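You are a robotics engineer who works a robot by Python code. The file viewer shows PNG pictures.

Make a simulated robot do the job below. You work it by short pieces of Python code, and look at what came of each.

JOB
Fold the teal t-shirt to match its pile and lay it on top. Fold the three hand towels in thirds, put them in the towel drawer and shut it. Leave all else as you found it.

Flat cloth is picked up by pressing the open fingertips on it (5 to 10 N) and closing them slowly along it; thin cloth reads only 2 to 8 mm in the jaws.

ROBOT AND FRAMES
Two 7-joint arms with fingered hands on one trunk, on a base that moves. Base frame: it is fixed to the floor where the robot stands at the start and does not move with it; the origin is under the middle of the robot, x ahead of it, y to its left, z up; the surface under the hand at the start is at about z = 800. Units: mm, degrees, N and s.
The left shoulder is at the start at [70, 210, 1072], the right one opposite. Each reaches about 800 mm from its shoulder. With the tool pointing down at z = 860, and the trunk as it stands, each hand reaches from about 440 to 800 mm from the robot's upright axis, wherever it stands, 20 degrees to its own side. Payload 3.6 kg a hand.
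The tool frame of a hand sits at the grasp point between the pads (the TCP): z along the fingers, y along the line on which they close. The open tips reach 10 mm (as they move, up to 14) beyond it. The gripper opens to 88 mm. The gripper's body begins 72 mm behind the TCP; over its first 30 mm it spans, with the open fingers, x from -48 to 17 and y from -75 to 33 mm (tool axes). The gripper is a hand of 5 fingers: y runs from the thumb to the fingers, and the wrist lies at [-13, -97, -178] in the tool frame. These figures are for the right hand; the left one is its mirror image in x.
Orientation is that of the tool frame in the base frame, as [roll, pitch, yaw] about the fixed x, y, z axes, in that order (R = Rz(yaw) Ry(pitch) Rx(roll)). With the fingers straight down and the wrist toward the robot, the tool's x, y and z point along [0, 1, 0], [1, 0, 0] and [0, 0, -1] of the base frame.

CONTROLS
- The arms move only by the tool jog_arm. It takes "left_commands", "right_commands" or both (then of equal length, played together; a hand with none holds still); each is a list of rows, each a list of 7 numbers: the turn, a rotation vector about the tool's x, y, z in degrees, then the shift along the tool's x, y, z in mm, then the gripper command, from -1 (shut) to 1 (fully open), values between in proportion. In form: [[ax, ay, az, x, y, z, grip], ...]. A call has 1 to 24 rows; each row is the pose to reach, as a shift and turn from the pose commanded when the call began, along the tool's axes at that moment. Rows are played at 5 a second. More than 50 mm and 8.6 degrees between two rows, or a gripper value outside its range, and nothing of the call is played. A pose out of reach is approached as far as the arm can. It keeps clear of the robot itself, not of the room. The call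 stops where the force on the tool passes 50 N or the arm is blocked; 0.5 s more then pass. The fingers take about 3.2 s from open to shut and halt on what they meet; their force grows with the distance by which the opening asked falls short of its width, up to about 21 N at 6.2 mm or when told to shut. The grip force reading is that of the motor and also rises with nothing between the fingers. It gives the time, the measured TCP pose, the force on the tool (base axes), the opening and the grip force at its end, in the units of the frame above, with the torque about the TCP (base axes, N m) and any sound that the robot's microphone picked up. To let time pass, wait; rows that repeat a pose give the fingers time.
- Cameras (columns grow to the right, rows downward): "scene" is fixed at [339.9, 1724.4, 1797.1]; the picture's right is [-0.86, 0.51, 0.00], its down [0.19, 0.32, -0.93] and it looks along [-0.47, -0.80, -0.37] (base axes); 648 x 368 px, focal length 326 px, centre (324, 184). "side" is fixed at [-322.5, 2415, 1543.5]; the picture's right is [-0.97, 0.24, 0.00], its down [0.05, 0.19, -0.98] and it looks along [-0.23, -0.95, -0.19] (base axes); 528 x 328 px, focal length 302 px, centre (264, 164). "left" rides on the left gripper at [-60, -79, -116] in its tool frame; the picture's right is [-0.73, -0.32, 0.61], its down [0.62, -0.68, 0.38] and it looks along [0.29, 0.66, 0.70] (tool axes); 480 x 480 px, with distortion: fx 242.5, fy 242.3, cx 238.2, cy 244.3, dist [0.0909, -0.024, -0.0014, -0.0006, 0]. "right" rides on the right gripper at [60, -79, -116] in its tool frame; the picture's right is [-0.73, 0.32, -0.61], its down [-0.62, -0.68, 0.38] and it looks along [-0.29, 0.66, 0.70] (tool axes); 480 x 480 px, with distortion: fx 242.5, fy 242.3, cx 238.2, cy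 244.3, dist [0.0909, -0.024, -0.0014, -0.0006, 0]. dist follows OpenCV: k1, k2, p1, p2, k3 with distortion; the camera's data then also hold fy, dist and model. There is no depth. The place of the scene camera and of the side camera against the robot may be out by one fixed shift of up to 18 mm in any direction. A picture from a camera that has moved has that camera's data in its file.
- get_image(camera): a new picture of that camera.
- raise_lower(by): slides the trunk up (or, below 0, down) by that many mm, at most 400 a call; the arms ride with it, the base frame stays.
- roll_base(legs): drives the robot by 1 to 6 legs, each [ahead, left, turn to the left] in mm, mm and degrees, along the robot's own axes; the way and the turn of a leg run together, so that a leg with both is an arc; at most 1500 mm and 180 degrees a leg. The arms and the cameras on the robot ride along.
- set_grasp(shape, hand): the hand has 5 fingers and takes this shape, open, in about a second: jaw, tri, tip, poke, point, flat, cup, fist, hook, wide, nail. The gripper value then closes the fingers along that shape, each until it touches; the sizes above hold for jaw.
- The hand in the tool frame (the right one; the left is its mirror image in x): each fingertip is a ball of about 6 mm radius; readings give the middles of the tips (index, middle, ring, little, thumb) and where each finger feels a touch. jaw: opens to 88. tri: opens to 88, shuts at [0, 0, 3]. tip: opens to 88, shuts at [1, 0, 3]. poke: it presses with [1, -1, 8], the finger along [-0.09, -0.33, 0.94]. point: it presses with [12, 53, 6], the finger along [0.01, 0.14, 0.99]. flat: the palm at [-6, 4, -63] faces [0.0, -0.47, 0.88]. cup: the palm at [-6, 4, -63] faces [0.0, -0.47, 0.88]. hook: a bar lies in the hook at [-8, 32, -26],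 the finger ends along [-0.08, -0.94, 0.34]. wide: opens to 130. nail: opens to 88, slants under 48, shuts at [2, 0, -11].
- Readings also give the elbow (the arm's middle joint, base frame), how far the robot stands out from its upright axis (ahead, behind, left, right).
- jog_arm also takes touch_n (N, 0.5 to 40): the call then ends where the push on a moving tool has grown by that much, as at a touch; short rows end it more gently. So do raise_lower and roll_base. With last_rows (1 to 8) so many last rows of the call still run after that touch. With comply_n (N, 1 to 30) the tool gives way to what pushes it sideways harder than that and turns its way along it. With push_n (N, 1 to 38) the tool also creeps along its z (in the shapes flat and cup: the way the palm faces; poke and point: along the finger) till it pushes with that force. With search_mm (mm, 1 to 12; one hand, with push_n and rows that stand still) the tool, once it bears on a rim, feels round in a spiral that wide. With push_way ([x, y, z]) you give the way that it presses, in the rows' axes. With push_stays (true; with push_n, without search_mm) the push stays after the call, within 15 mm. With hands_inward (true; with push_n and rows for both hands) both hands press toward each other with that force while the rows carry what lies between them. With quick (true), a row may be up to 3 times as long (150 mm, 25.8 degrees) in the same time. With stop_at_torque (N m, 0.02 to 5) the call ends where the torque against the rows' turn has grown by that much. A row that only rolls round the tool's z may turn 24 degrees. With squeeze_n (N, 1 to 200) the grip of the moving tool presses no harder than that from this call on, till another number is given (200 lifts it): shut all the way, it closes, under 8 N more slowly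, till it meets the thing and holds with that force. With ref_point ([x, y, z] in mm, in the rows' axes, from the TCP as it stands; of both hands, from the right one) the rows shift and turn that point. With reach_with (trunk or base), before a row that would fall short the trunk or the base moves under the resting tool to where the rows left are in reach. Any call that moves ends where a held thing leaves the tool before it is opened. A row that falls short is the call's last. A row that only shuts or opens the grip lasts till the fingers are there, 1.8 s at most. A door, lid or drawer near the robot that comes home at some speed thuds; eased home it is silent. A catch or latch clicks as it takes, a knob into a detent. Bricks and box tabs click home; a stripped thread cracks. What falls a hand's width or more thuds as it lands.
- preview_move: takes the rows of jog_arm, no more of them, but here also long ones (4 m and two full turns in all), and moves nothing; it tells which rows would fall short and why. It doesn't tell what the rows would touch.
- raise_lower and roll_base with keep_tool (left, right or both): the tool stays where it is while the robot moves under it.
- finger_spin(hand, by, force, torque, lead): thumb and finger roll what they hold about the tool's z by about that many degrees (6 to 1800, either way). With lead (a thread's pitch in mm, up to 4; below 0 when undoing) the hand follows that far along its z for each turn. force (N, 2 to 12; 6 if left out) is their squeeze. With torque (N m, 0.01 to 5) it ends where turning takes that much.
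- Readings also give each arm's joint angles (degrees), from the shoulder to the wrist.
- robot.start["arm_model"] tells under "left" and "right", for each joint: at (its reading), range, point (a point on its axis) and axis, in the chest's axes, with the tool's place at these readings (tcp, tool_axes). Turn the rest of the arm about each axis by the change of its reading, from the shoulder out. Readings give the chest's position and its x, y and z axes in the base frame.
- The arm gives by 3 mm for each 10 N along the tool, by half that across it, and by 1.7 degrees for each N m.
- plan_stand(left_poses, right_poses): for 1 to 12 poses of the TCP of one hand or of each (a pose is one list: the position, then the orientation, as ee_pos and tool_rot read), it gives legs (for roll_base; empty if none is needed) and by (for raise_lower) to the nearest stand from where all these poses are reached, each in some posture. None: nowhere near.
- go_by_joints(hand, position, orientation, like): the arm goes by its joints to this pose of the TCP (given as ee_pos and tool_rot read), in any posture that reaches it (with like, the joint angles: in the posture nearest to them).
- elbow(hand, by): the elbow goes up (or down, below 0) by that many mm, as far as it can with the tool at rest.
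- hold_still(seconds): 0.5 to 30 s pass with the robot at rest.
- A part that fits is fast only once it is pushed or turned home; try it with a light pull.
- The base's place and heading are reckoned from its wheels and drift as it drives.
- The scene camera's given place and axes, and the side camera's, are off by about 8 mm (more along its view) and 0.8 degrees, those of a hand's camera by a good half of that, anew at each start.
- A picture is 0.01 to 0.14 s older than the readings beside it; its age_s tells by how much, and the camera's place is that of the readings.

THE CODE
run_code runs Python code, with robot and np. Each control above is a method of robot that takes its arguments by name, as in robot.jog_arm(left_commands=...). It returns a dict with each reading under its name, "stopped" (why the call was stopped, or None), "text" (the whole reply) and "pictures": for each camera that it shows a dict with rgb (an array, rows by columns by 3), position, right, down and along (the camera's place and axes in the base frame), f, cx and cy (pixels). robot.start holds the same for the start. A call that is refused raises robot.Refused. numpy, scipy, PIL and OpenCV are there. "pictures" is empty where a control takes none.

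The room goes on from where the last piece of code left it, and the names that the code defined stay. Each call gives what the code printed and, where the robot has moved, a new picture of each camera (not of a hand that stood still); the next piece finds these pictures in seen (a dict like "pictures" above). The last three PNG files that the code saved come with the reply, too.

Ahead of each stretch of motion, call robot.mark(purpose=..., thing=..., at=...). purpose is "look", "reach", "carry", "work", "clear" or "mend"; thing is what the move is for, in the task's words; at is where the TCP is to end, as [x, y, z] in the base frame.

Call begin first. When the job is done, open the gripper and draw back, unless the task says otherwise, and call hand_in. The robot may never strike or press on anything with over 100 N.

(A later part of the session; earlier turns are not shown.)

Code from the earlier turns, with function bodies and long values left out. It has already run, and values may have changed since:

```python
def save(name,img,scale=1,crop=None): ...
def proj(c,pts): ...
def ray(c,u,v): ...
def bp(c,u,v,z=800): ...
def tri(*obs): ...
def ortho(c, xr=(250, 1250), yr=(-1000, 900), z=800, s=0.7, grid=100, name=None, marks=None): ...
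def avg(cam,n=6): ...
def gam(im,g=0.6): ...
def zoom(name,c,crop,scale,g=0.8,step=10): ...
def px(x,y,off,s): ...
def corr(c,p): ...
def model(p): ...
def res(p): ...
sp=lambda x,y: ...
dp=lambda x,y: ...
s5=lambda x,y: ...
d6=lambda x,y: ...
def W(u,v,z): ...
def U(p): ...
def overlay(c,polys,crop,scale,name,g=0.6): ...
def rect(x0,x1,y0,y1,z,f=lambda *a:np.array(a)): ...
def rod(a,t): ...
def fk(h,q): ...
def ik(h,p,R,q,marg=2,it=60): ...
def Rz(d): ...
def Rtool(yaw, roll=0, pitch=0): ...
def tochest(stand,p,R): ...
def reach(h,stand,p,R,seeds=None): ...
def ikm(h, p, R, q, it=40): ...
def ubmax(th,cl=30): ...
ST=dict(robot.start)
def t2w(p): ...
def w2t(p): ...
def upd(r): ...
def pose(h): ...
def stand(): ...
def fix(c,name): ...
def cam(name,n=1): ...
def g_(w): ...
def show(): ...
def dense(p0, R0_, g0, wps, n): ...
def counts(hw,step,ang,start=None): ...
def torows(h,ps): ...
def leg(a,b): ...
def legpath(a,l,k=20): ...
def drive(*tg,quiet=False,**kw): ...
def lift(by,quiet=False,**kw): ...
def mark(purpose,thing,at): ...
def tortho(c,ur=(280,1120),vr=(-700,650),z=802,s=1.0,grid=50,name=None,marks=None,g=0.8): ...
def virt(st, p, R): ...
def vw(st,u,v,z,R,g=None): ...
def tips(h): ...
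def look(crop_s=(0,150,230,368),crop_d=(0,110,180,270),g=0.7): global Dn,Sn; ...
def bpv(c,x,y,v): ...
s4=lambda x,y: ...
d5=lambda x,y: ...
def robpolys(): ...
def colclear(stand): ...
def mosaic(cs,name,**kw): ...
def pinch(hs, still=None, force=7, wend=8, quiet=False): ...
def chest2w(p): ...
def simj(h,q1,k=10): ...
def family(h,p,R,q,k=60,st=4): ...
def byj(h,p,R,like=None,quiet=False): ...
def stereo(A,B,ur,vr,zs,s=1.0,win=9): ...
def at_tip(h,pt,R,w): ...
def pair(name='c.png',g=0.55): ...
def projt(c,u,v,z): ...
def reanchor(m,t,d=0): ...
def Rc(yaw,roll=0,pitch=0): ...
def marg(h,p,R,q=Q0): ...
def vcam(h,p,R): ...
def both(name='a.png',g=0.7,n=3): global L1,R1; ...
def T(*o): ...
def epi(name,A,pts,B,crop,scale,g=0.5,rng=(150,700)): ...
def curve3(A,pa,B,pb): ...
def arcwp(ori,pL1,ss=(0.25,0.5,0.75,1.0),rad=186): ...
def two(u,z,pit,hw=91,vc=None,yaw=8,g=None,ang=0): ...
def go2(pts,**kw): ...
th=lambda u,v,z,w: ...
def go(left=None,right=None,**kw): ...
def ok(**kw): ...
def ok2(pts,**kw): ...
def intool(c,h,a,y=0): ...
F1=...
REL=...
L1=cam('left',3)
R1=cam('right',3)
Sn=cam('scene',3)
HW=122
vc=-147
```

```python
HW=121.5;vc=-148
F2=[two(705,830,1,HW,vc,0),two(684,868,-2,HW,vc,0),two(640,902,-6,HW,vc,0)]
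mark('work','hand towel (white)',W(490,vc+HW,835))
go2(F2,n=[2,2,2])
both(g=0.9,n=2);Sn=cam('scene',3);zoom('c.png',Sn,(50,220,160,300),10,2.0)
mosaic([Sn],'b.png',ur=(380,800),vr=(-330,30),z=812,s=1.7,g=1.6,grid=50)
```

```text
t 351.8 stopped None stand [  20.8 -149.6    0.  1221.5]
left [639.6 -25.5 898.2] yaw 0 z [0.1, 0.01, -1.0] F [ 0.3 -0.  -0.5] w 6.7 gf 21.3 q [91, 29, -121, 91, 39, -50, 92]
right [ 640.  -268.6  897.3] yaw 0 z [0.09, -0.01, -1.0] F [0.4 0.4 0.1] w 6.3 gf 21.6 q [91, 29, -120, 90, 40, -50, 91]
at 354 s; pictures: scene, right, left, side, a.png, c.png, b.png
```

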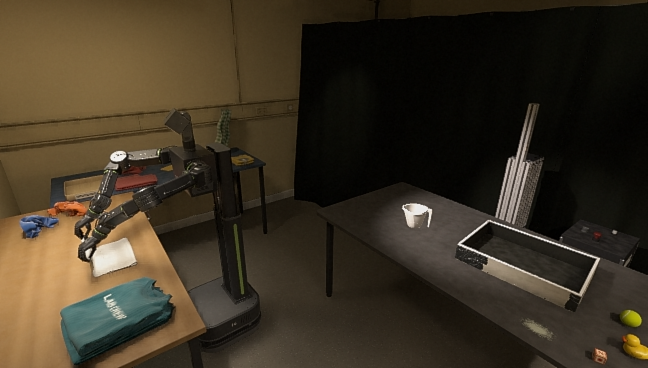

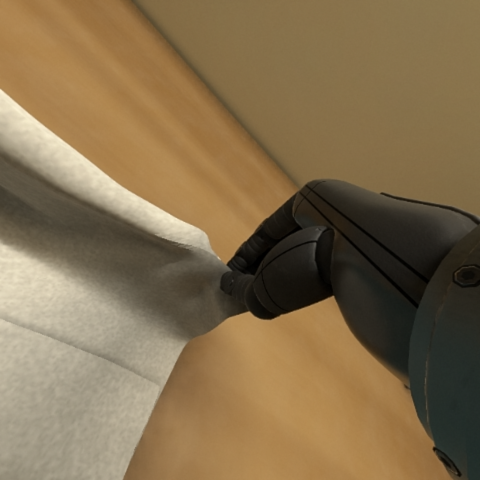

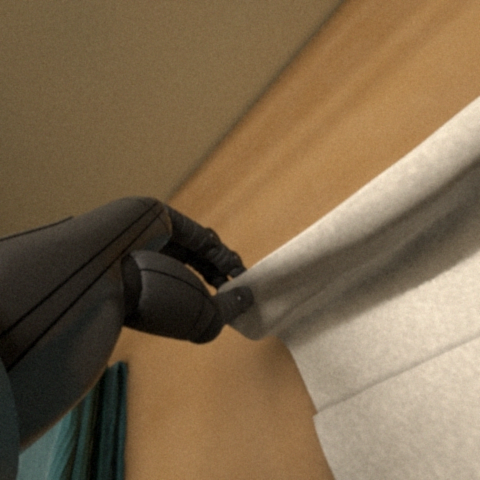

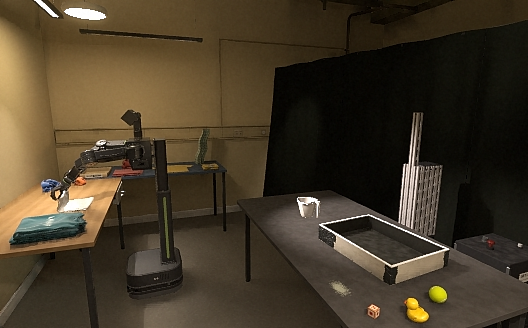

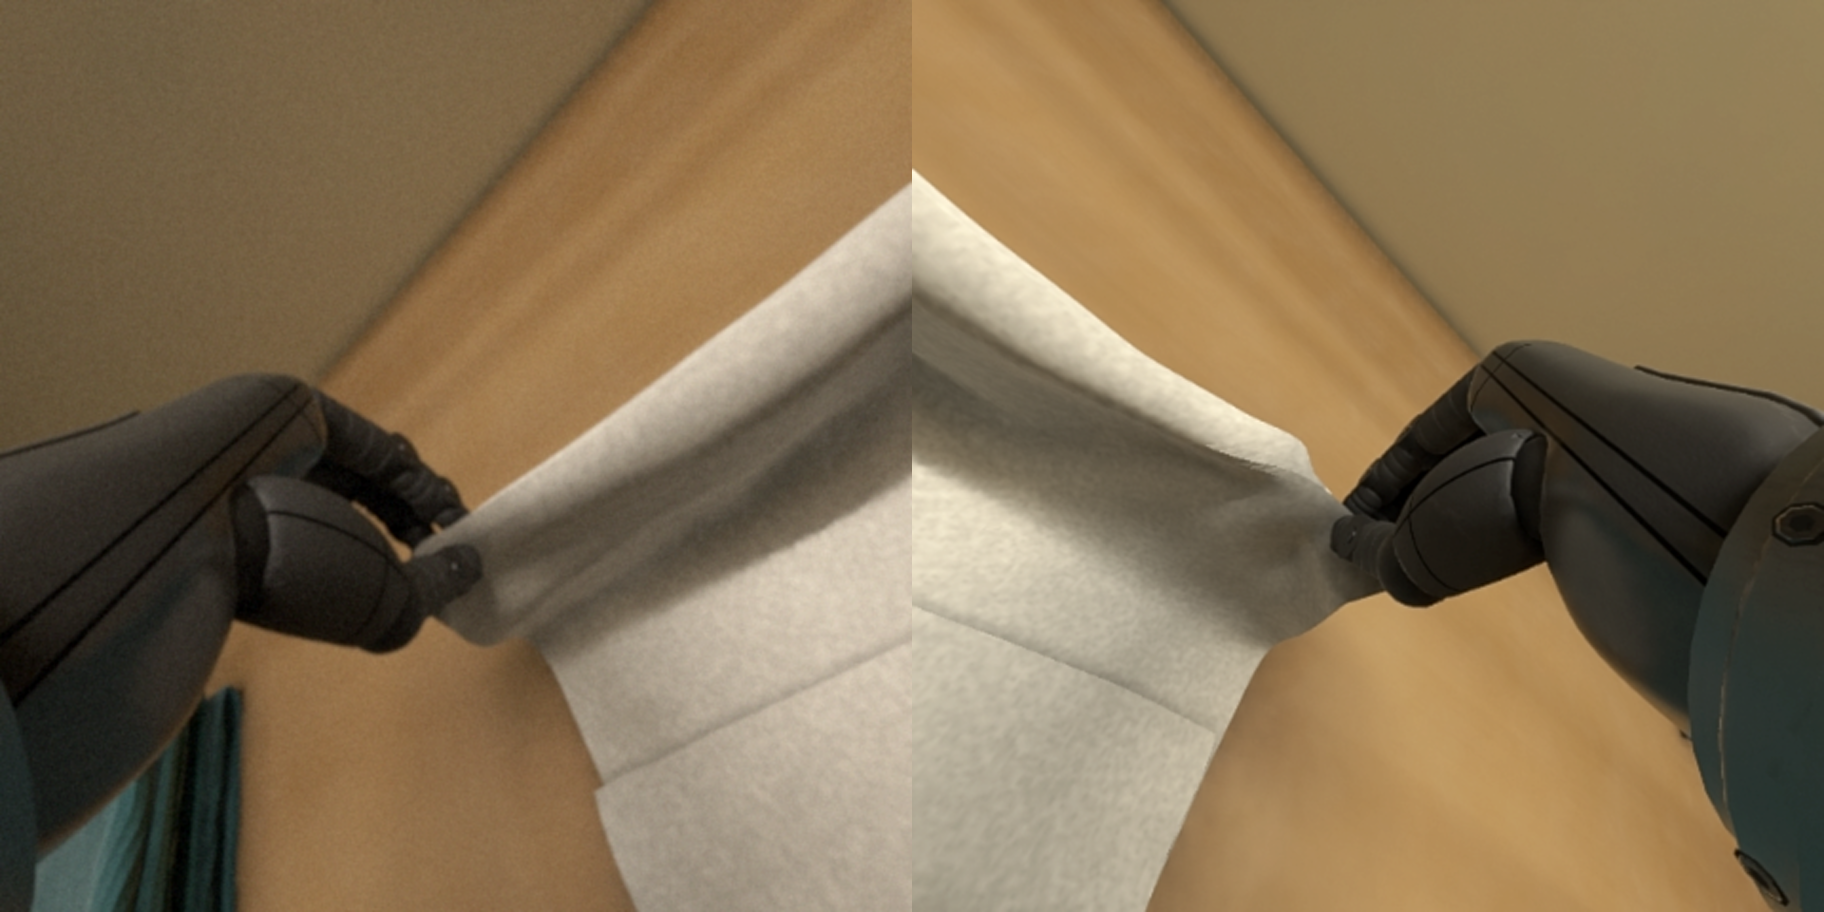

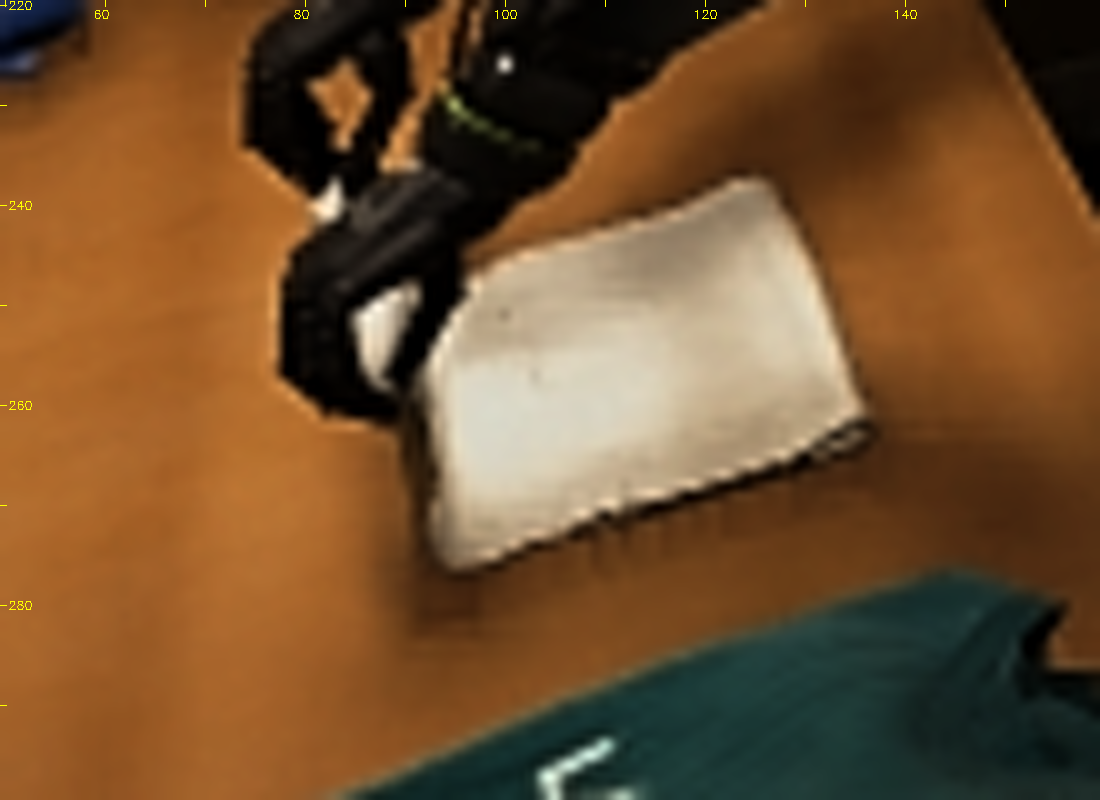

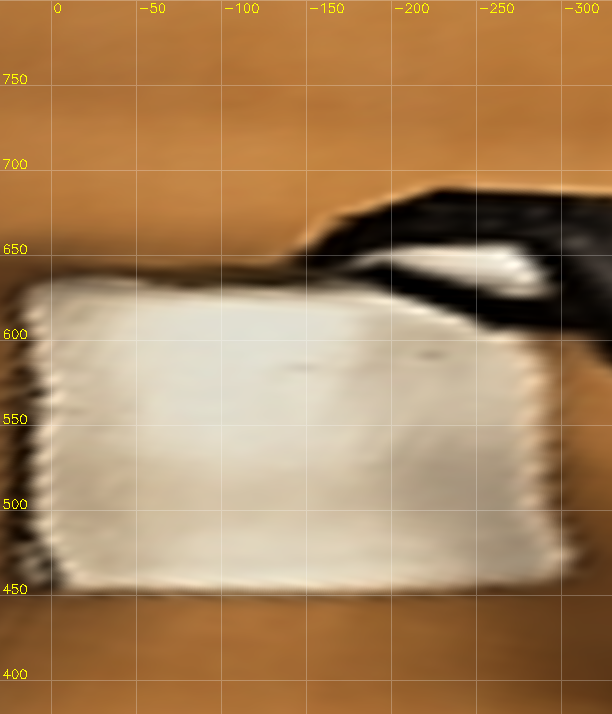

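```python
print(U(bp(L1,314,416,808)).round(),U(bp(R1,160,385,808)).round())
F3=[two(600,906,-10,HW,vc,0),two(560,893,-16,HW,vc,0),two(530,866,-21,HW,vc,0),two(511,838,-25,HW,vc,0)]
if ok2(F3):go2(F3,n=[2,2,2,2])
both(g=1.0,n=3);Sn=cam('scene',3);zoom('c.png',Sn,(70,220,160,300),12,2.0)
mosaic([L1,R1,Sn],'b.png',ur=(380,700),vr=(-330,30),z=815,s=1.7,g=1.6,grid=50)
```

```text
[588.   2. 808.] [ 599. -290.  808.]
t 359.1 stopped None stand [  20.8 -149.6    0.  1222.5]
left [510.5 -26.2 837.4] yaw -0 z [0.42, -0.0, -0.91] F [ 1.2 -0.  -0.1] w 5.4 gf 20.7 q [68, 39, -120, 114, -13, -77, 116]
right [ 510.7 -268.6  837.5] yaw 0 z [0.42, 0.0, -0.91] F [-0.1  1.   0.3] w 5.9 gf 20.8 q [68, 38, -120, 114, -13, -78, 116]
at 359 s; pictures: scene, right, left, side, a.png, c.png, b.png
```

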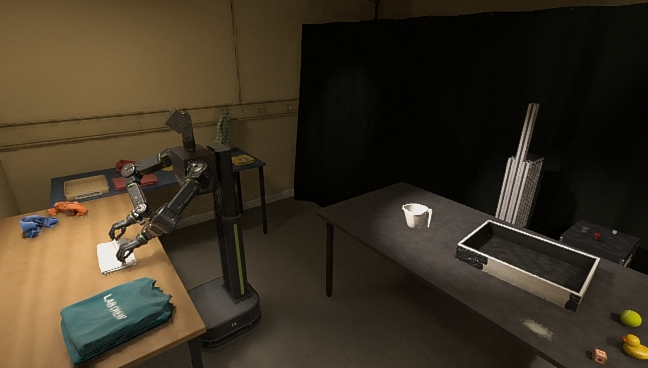

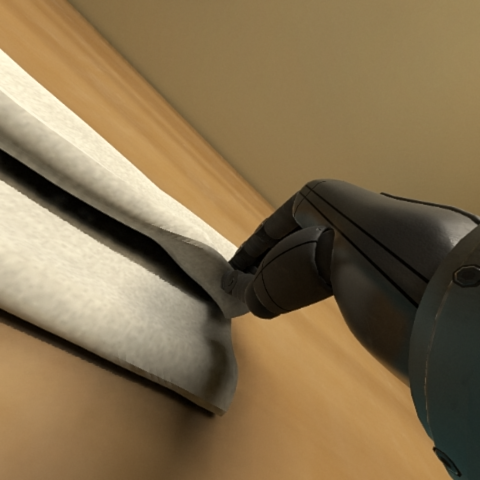

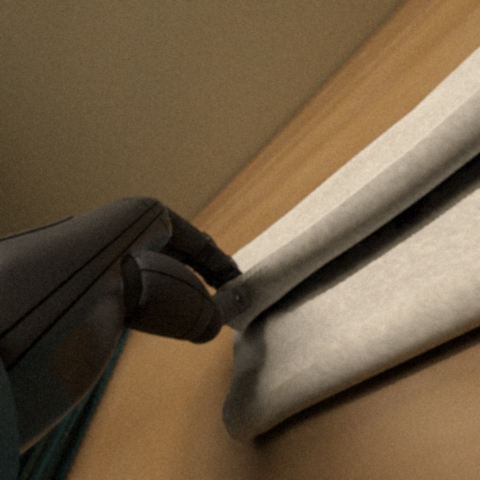

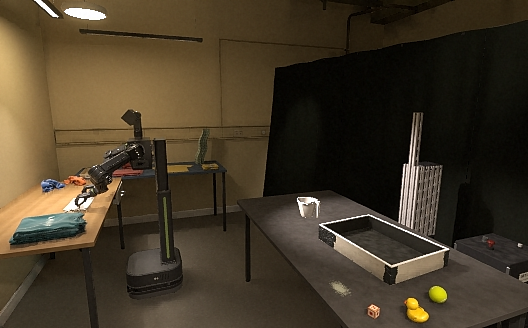

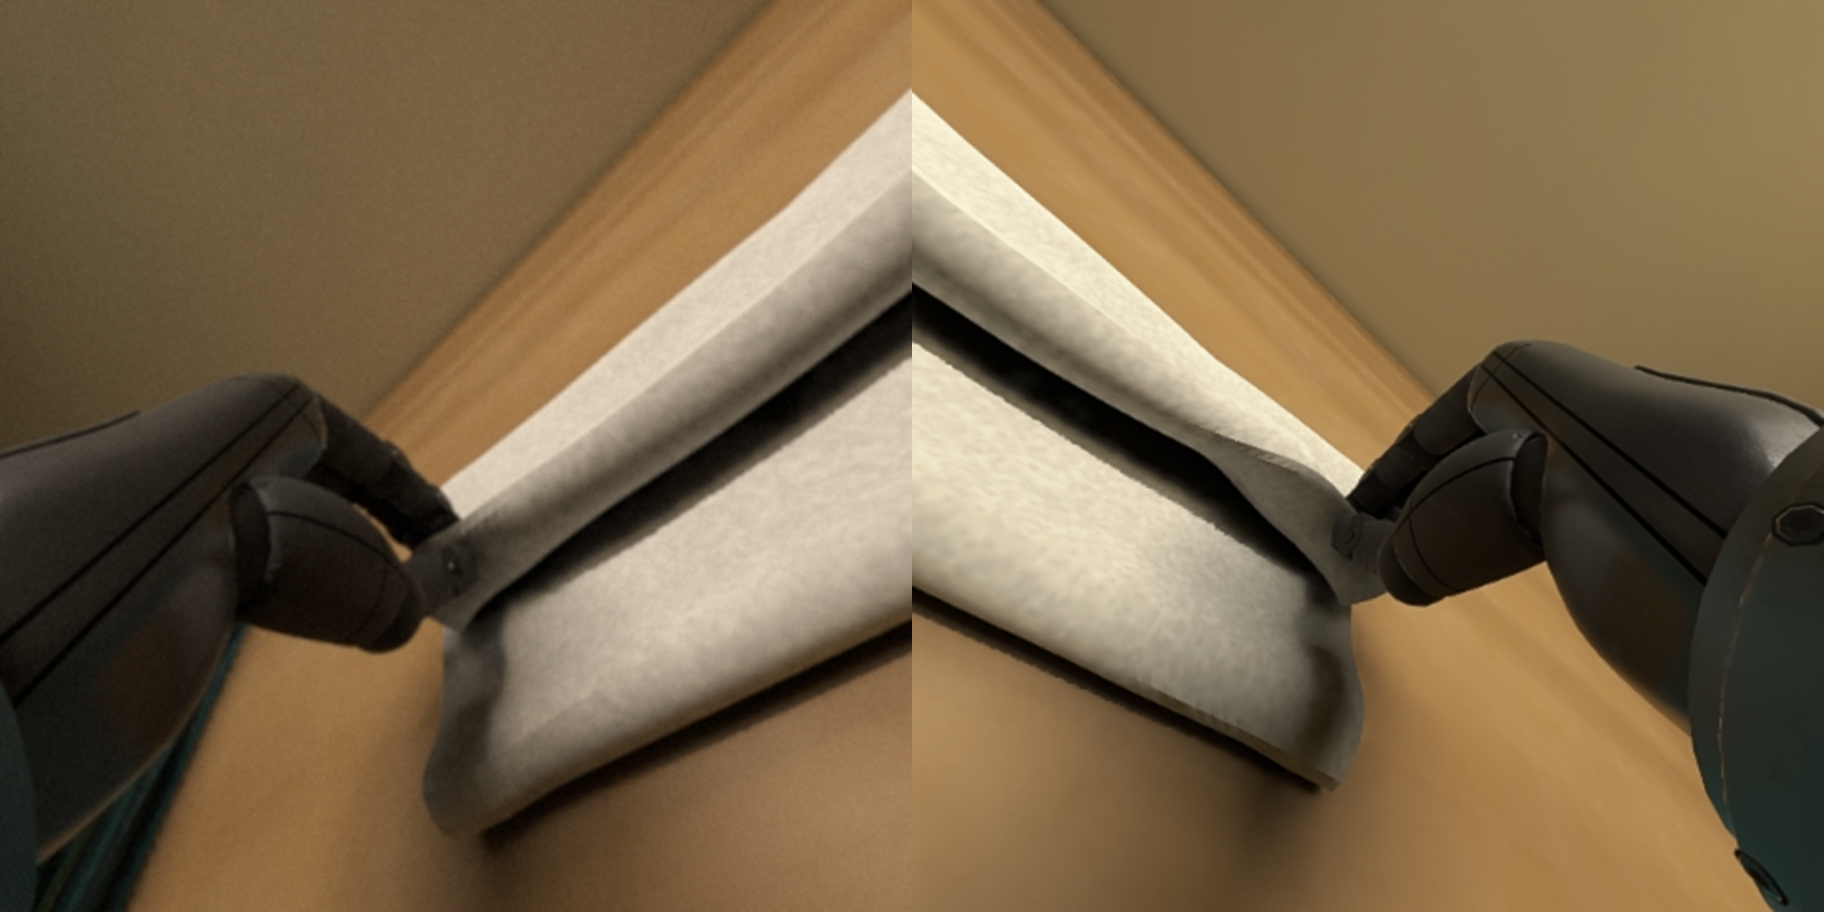

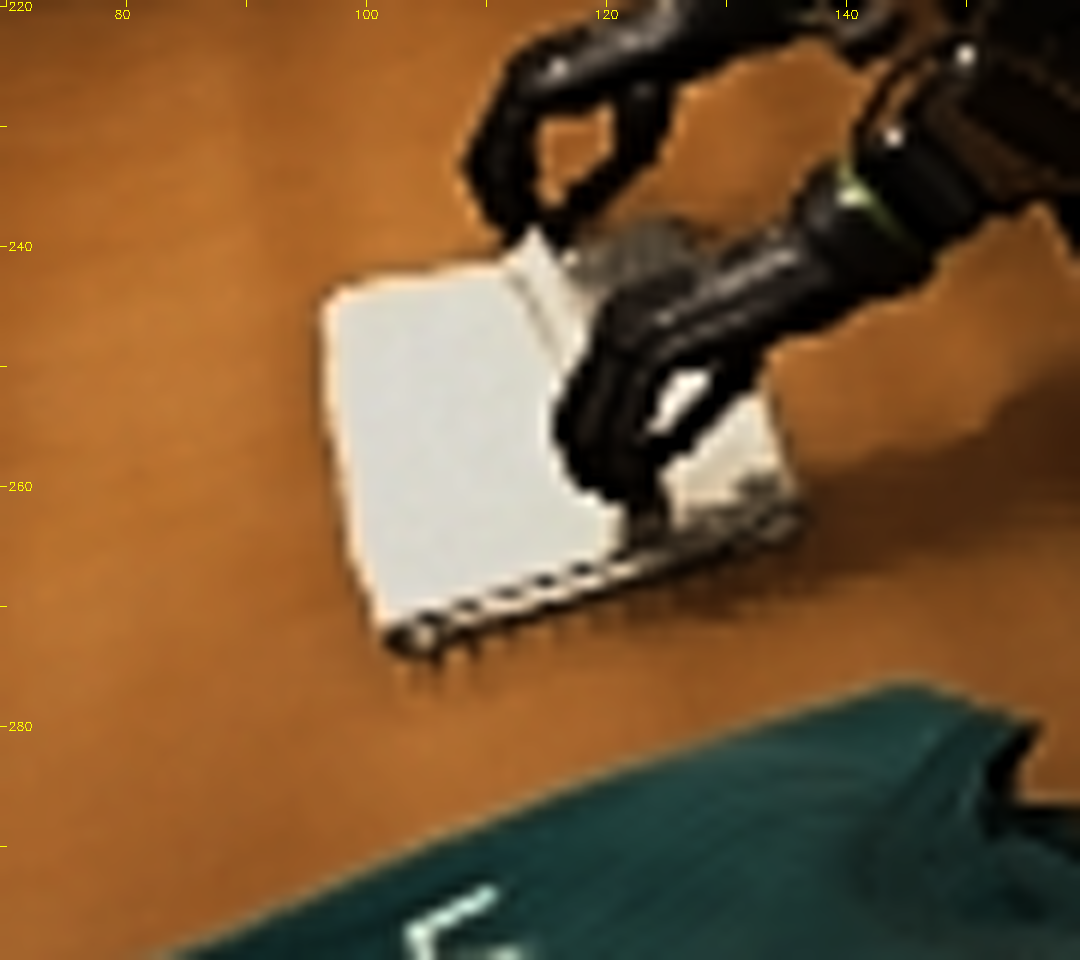

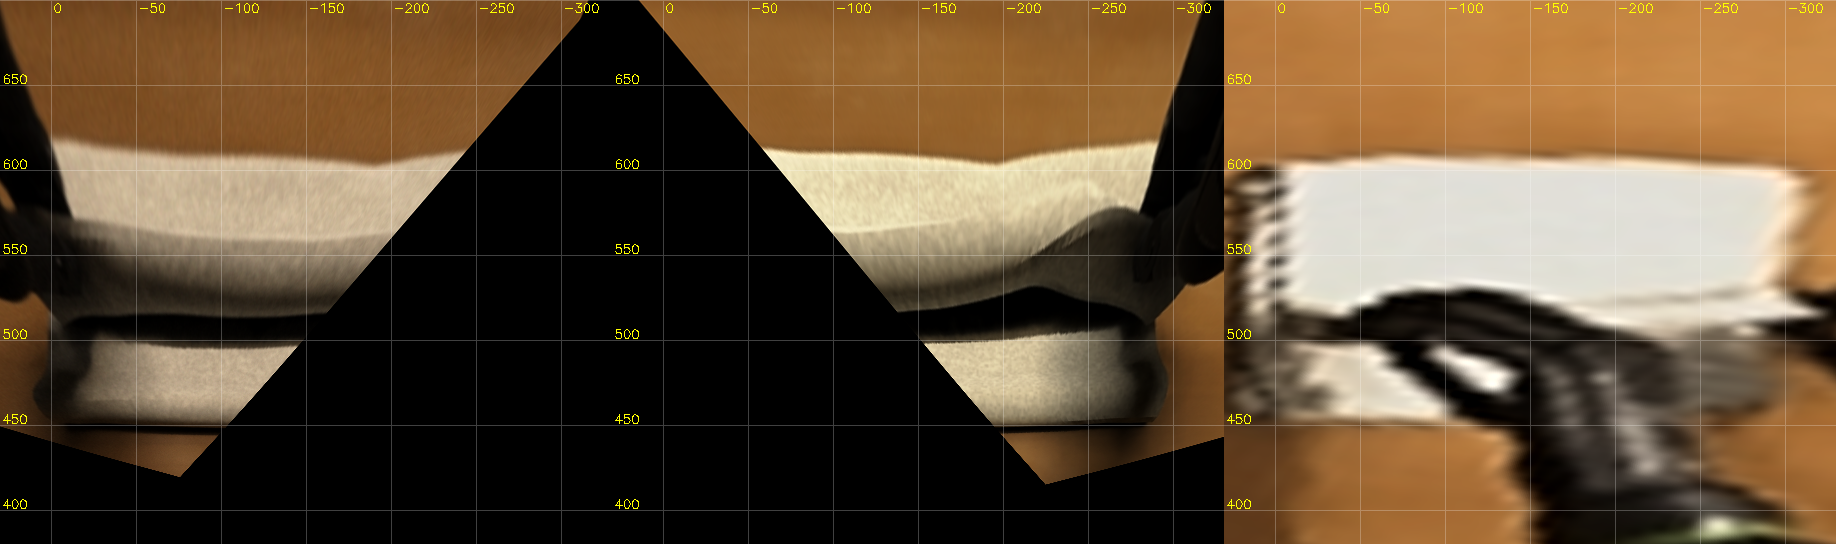

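```python
REL=[two(494,838,-12,HW,vc,0,g_(46))]
mark('clear','hand towel (white)',REL[-1][0][0])
if ok2(REL):go2(REL,n=[8])
both(g=1.0,n=3);Sn=cam('scene',3);zoom('c.png',Sn,(70,220,160,300),12,2.0)
```

```text
t 361.3 stopped None stand [  20.8 -149.6    0.  1222.5]
left [494.8 -26.7 838.6] yaw -0 z [0.21, 0.0, -0.98] F [ 0.7 -0.2 -0.5] w 44.4 gf 0.1 q [72, 40, -117, 118, 5, -72, 109]
right [ 494.7 -270.2  837.9] yaw 0 z [0.21, 0.0, -0.98] F [ 0.4  0.3 -0.3] w 44.5 gf 0.1 q [72, 40, -117, 118, 4, -73, 109]
at 361 s; pictures: scene, right, left, side, a.png, c.png
```

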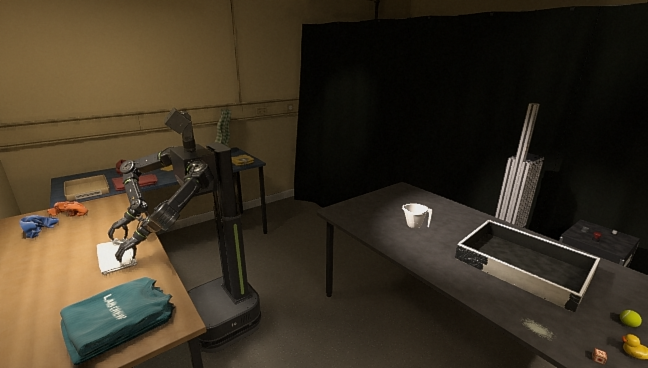

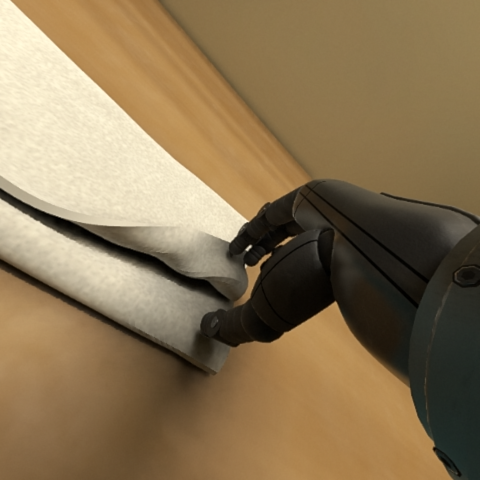

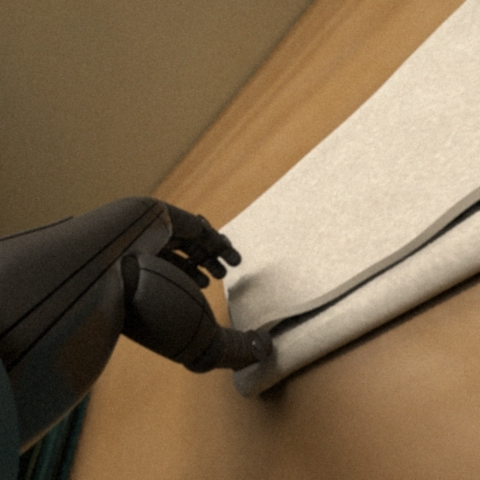

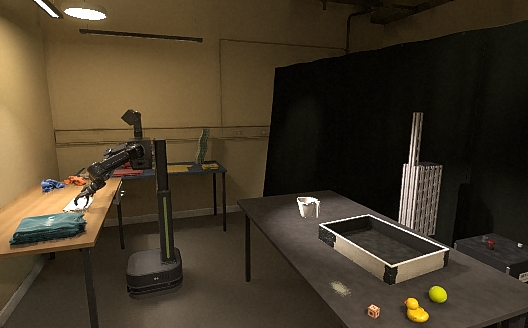

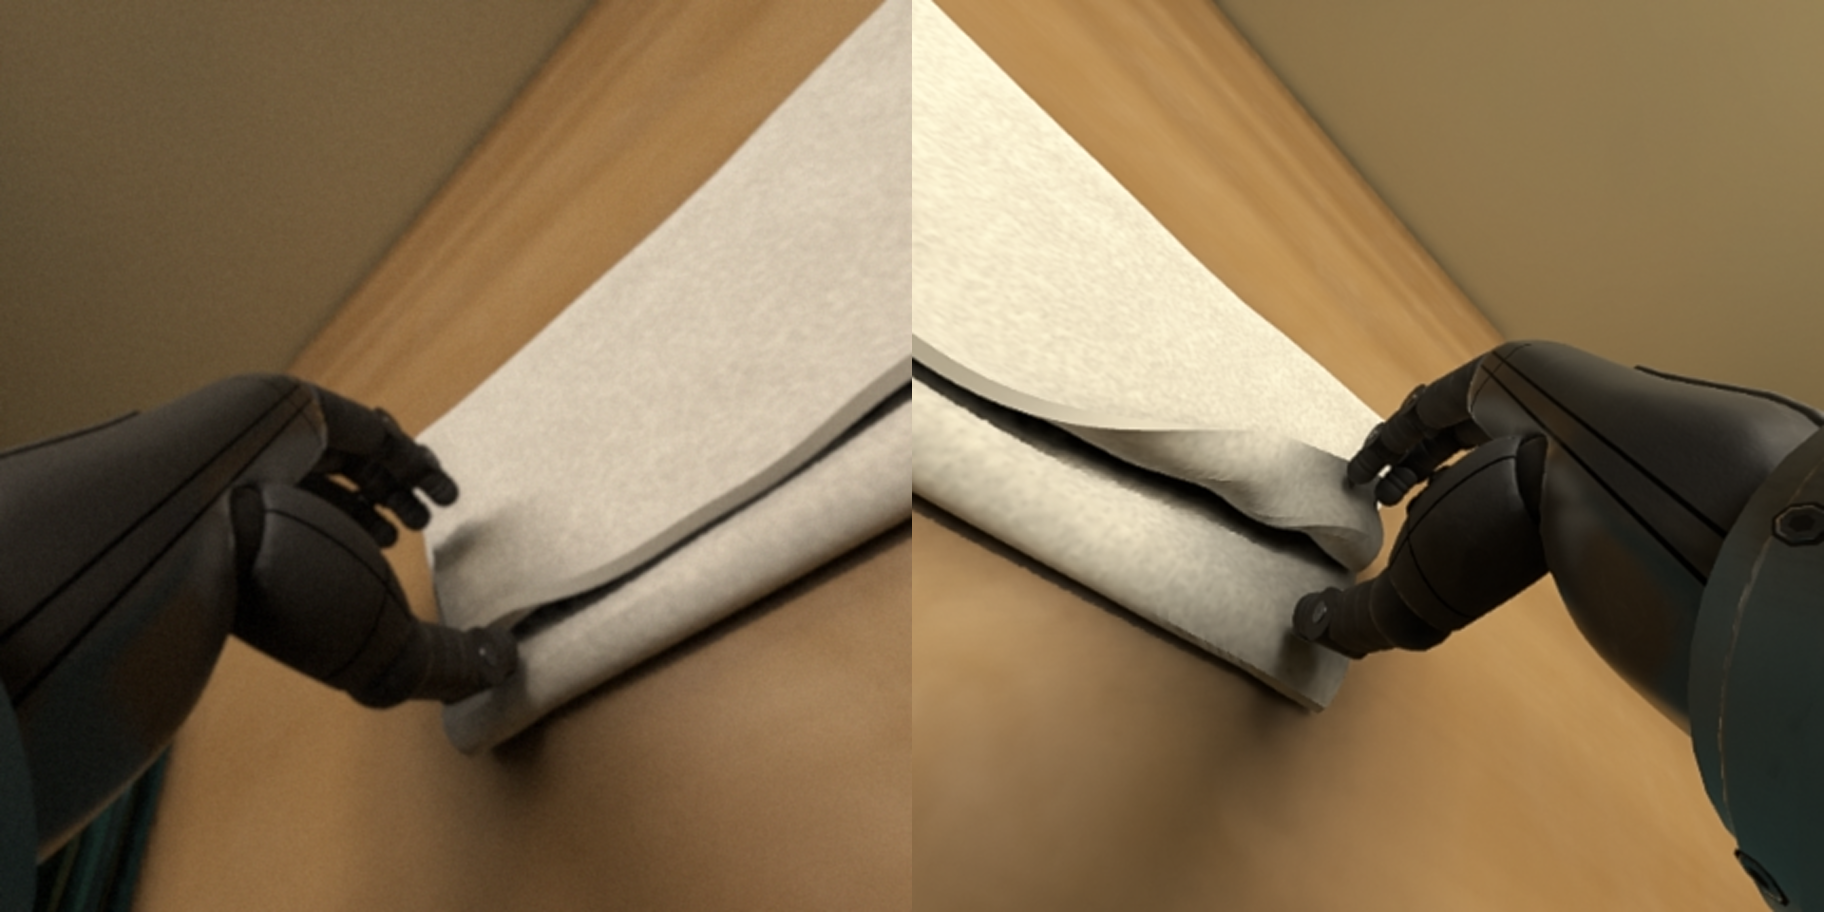

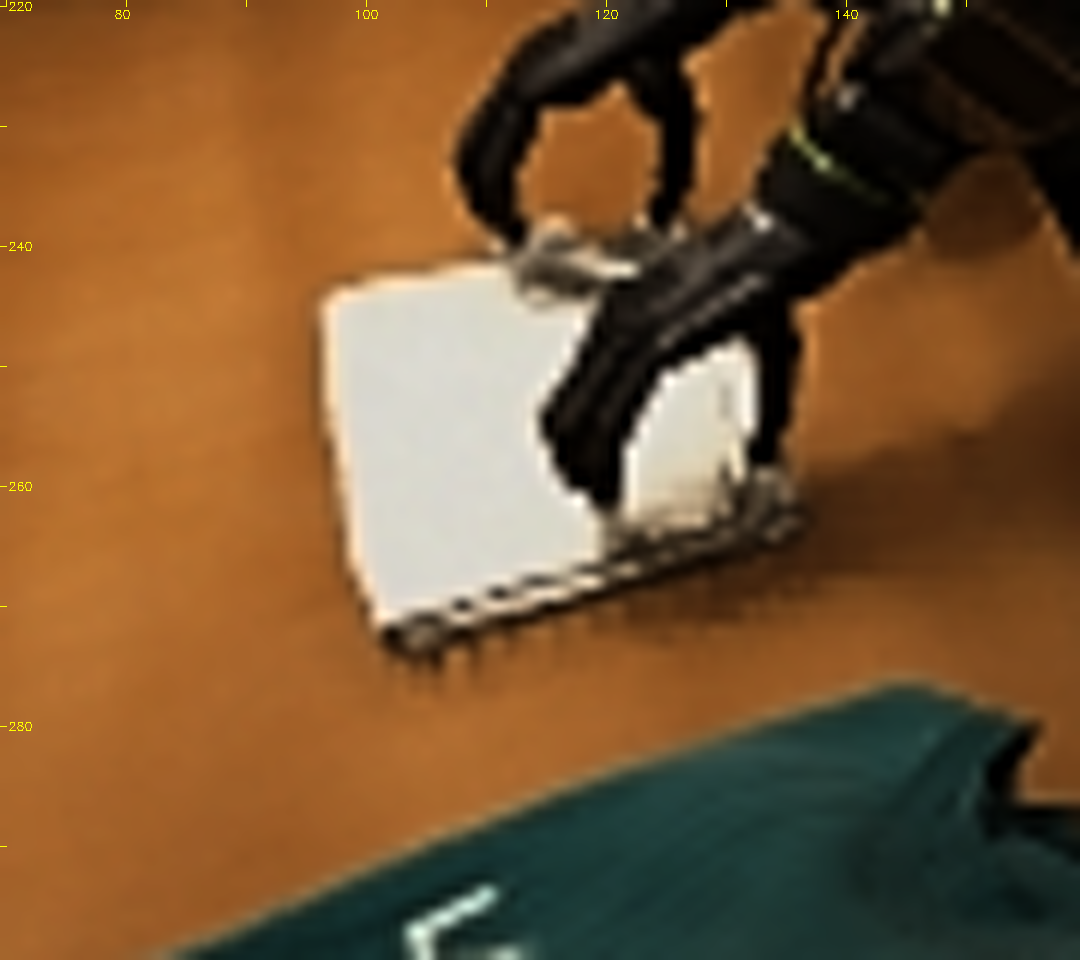

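```python
Rr=Rtool(0,0,8);tm=np.array(ST['right_fingertips'][1])
tp=lambda u,v,z:W(u,v,z)-Rr@tm
wr=[(tp(528,-274,832),Rr,None),(tp(495,-274,831),None,None),(tp(468,-274,836),None,None),(W(470,-270,920),Rtool(0,0,4),g_(60))]
wl=[(W(492,-27,865),Rtool(0,0,-6),None),(W(485,-27,890),Rtool(0,0,0),None),(W(478,-27,905),Rtool(0,0,2),None),(W(470,-27,920),Rtool(0,0,4),g_(60))]
mark('work','hand towel (white)',wr[2][0])
if ok(left=wl,right=wr):go(left=wl,right=wr,n=[3,3,2,3])
L1=cam('left',3);R1=cam('right',3);Sn=cam('scene',3);zoom('c.png',Sn,(70,220,160,300),12,2.0)
mosaic([L1,R1],'b.png',ur=(400,660),vr=(-330,30),z=818,s=2.5,g=1.6,grid=50)
```

```text
t 364.1 stopped None stand [  20.8 -149.6    0.  1221.6]
left [470.1 -26.6 919.9] yaw 0 z [-0.07, -0.0, -1.0] F [ 0.2 -0.2 -0.8] w 60.1 gf 0.0 q [87, 45, -112, 126, 39, -72, 95]
right [ 470.1 -269.5  920.4] yaw -0 z [-0.07, 0.0, -1.0] F [ 0.1 -0.2  0.1] w 61.0 gf 0.1 q [88, 44, -112, 126, 40, -73, 96]
at 364 s; pictures: scene, right, left, side, c.png, b.png
```

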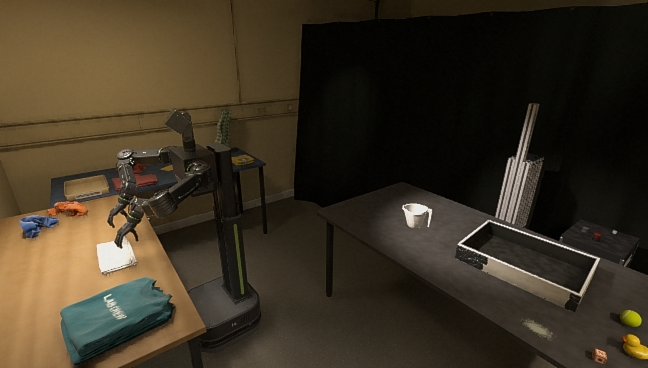

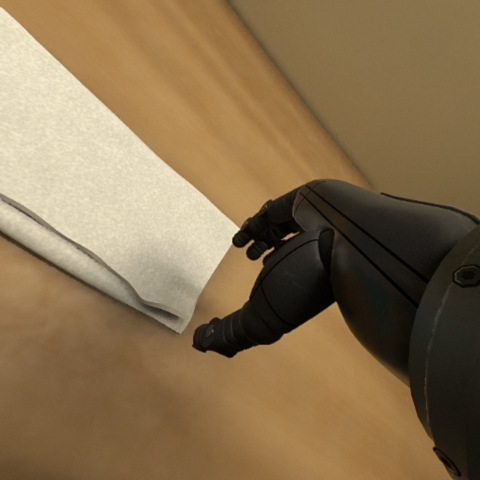

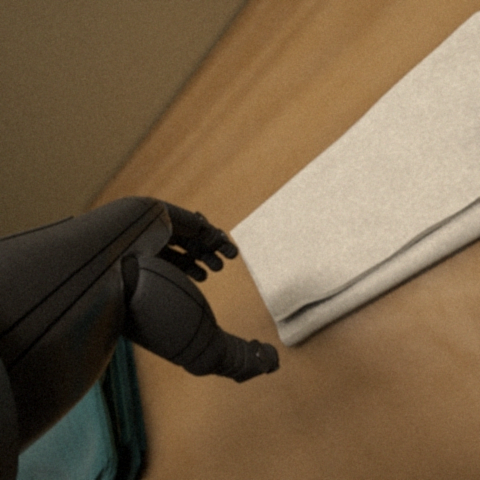

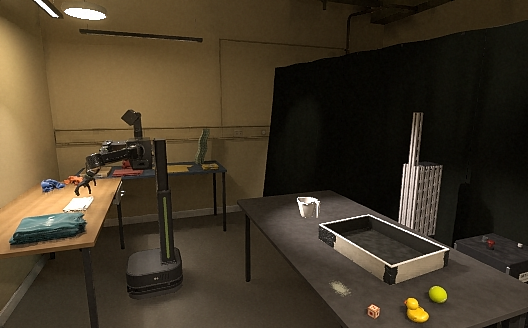

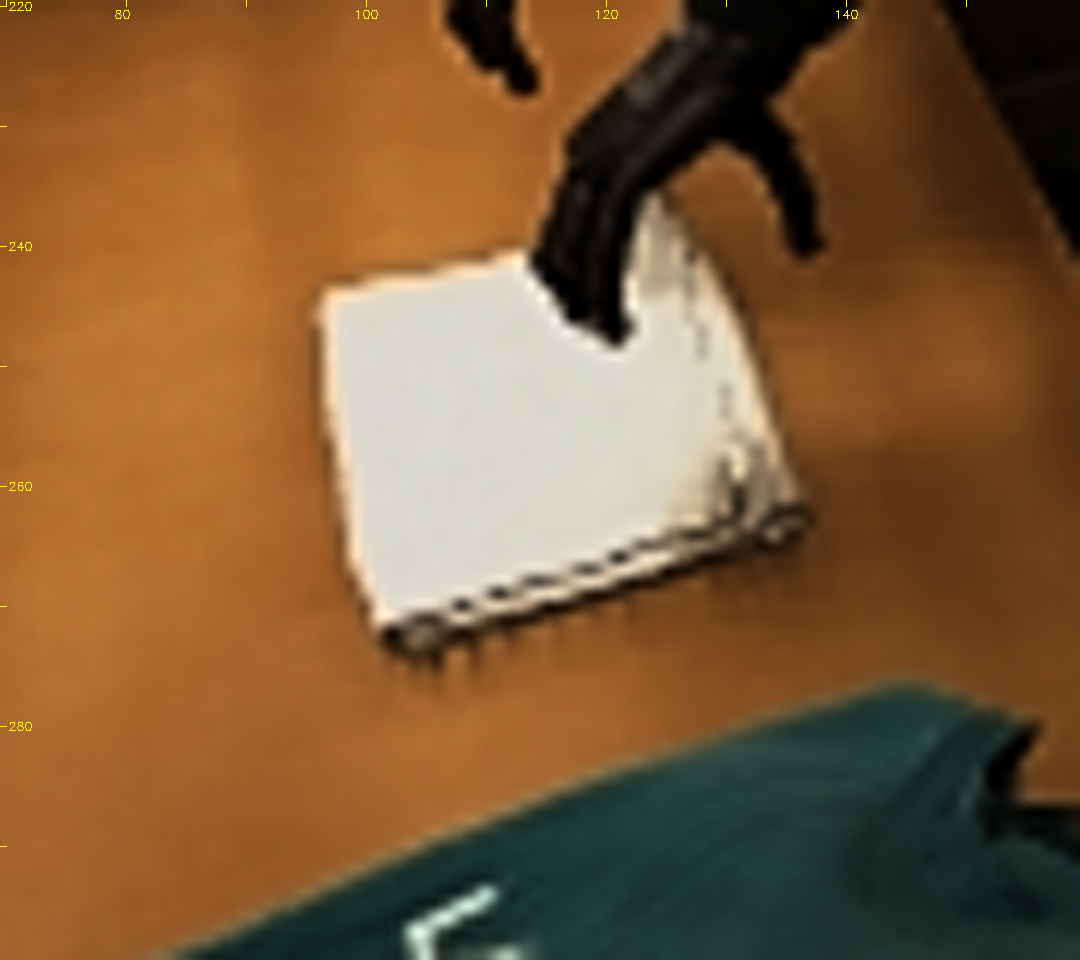

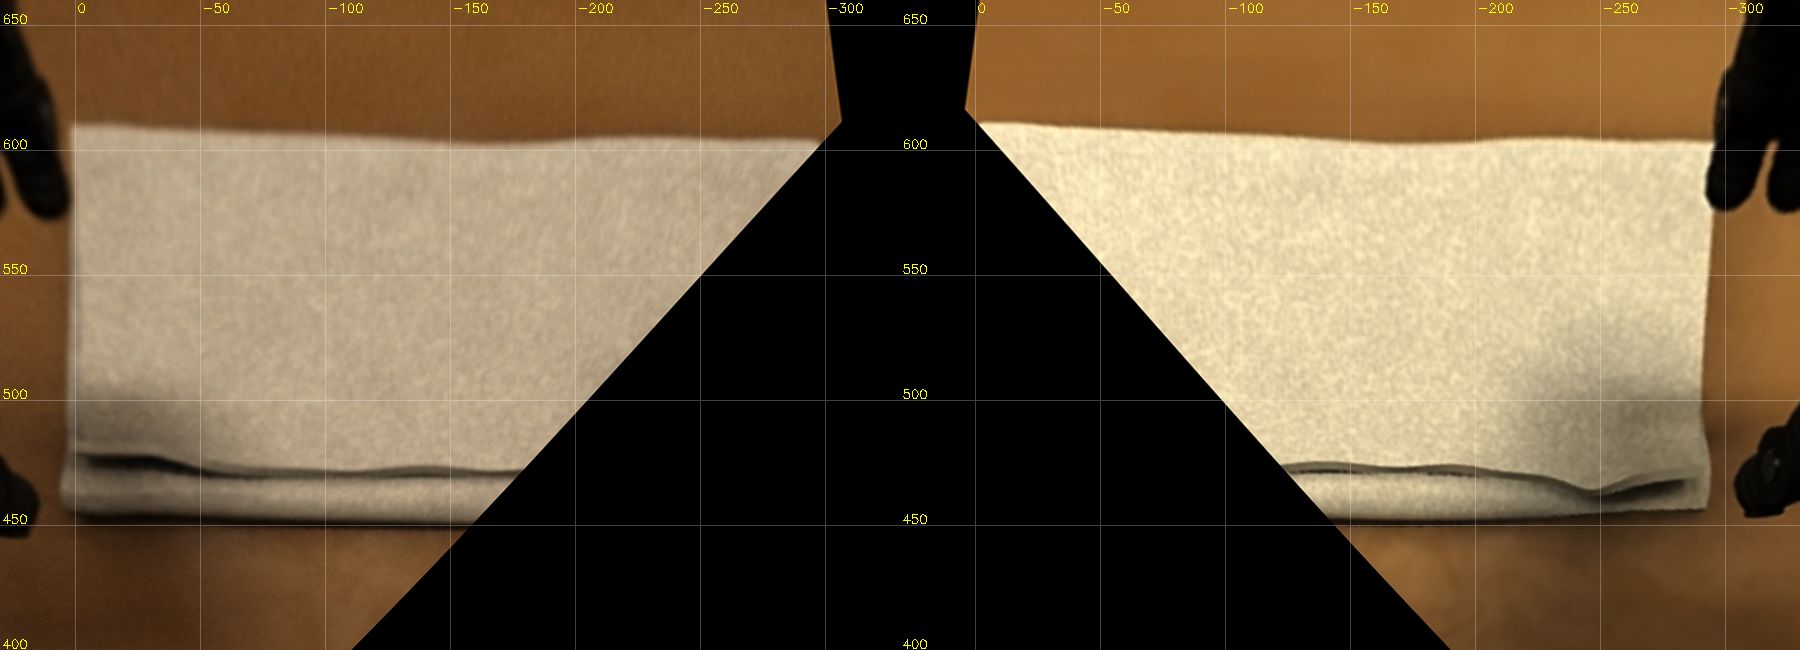

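```python
mark('reach','hand towel (blue)',W(650,-530,920))
drive((205,-650,0))
both(g=0.7,n=6);B1=(L1,R1)
mosaic([L1,R1],'b.png',ur=(700,1100),vr=(-920,-540),z=815,s=2.3,g=0.7,grid=50)
```

```text
t 367.4 stopped None stand [ 207.2 -654.5   -0.2 1221.7]
left [ 653.7 -534.5  920.1] yaw -0 z [-0.07, -0.0, -1.0] F [ 0.   0.  -0.3] w 60.1 gf 0.0 q [87, 45, -112, 126, 39, -72, 95]
right [ 651.6 -778.1  920.2] yaw -1 z [-0.07, 0.0, -1.0] F [-0.3 -0.4  0.5] w 61.0 gf 0.0 q [88, 44, -112, 127, 40, -73, 96]
at 367 s; pictures: scene, right, left, side, a.png, b.png
```

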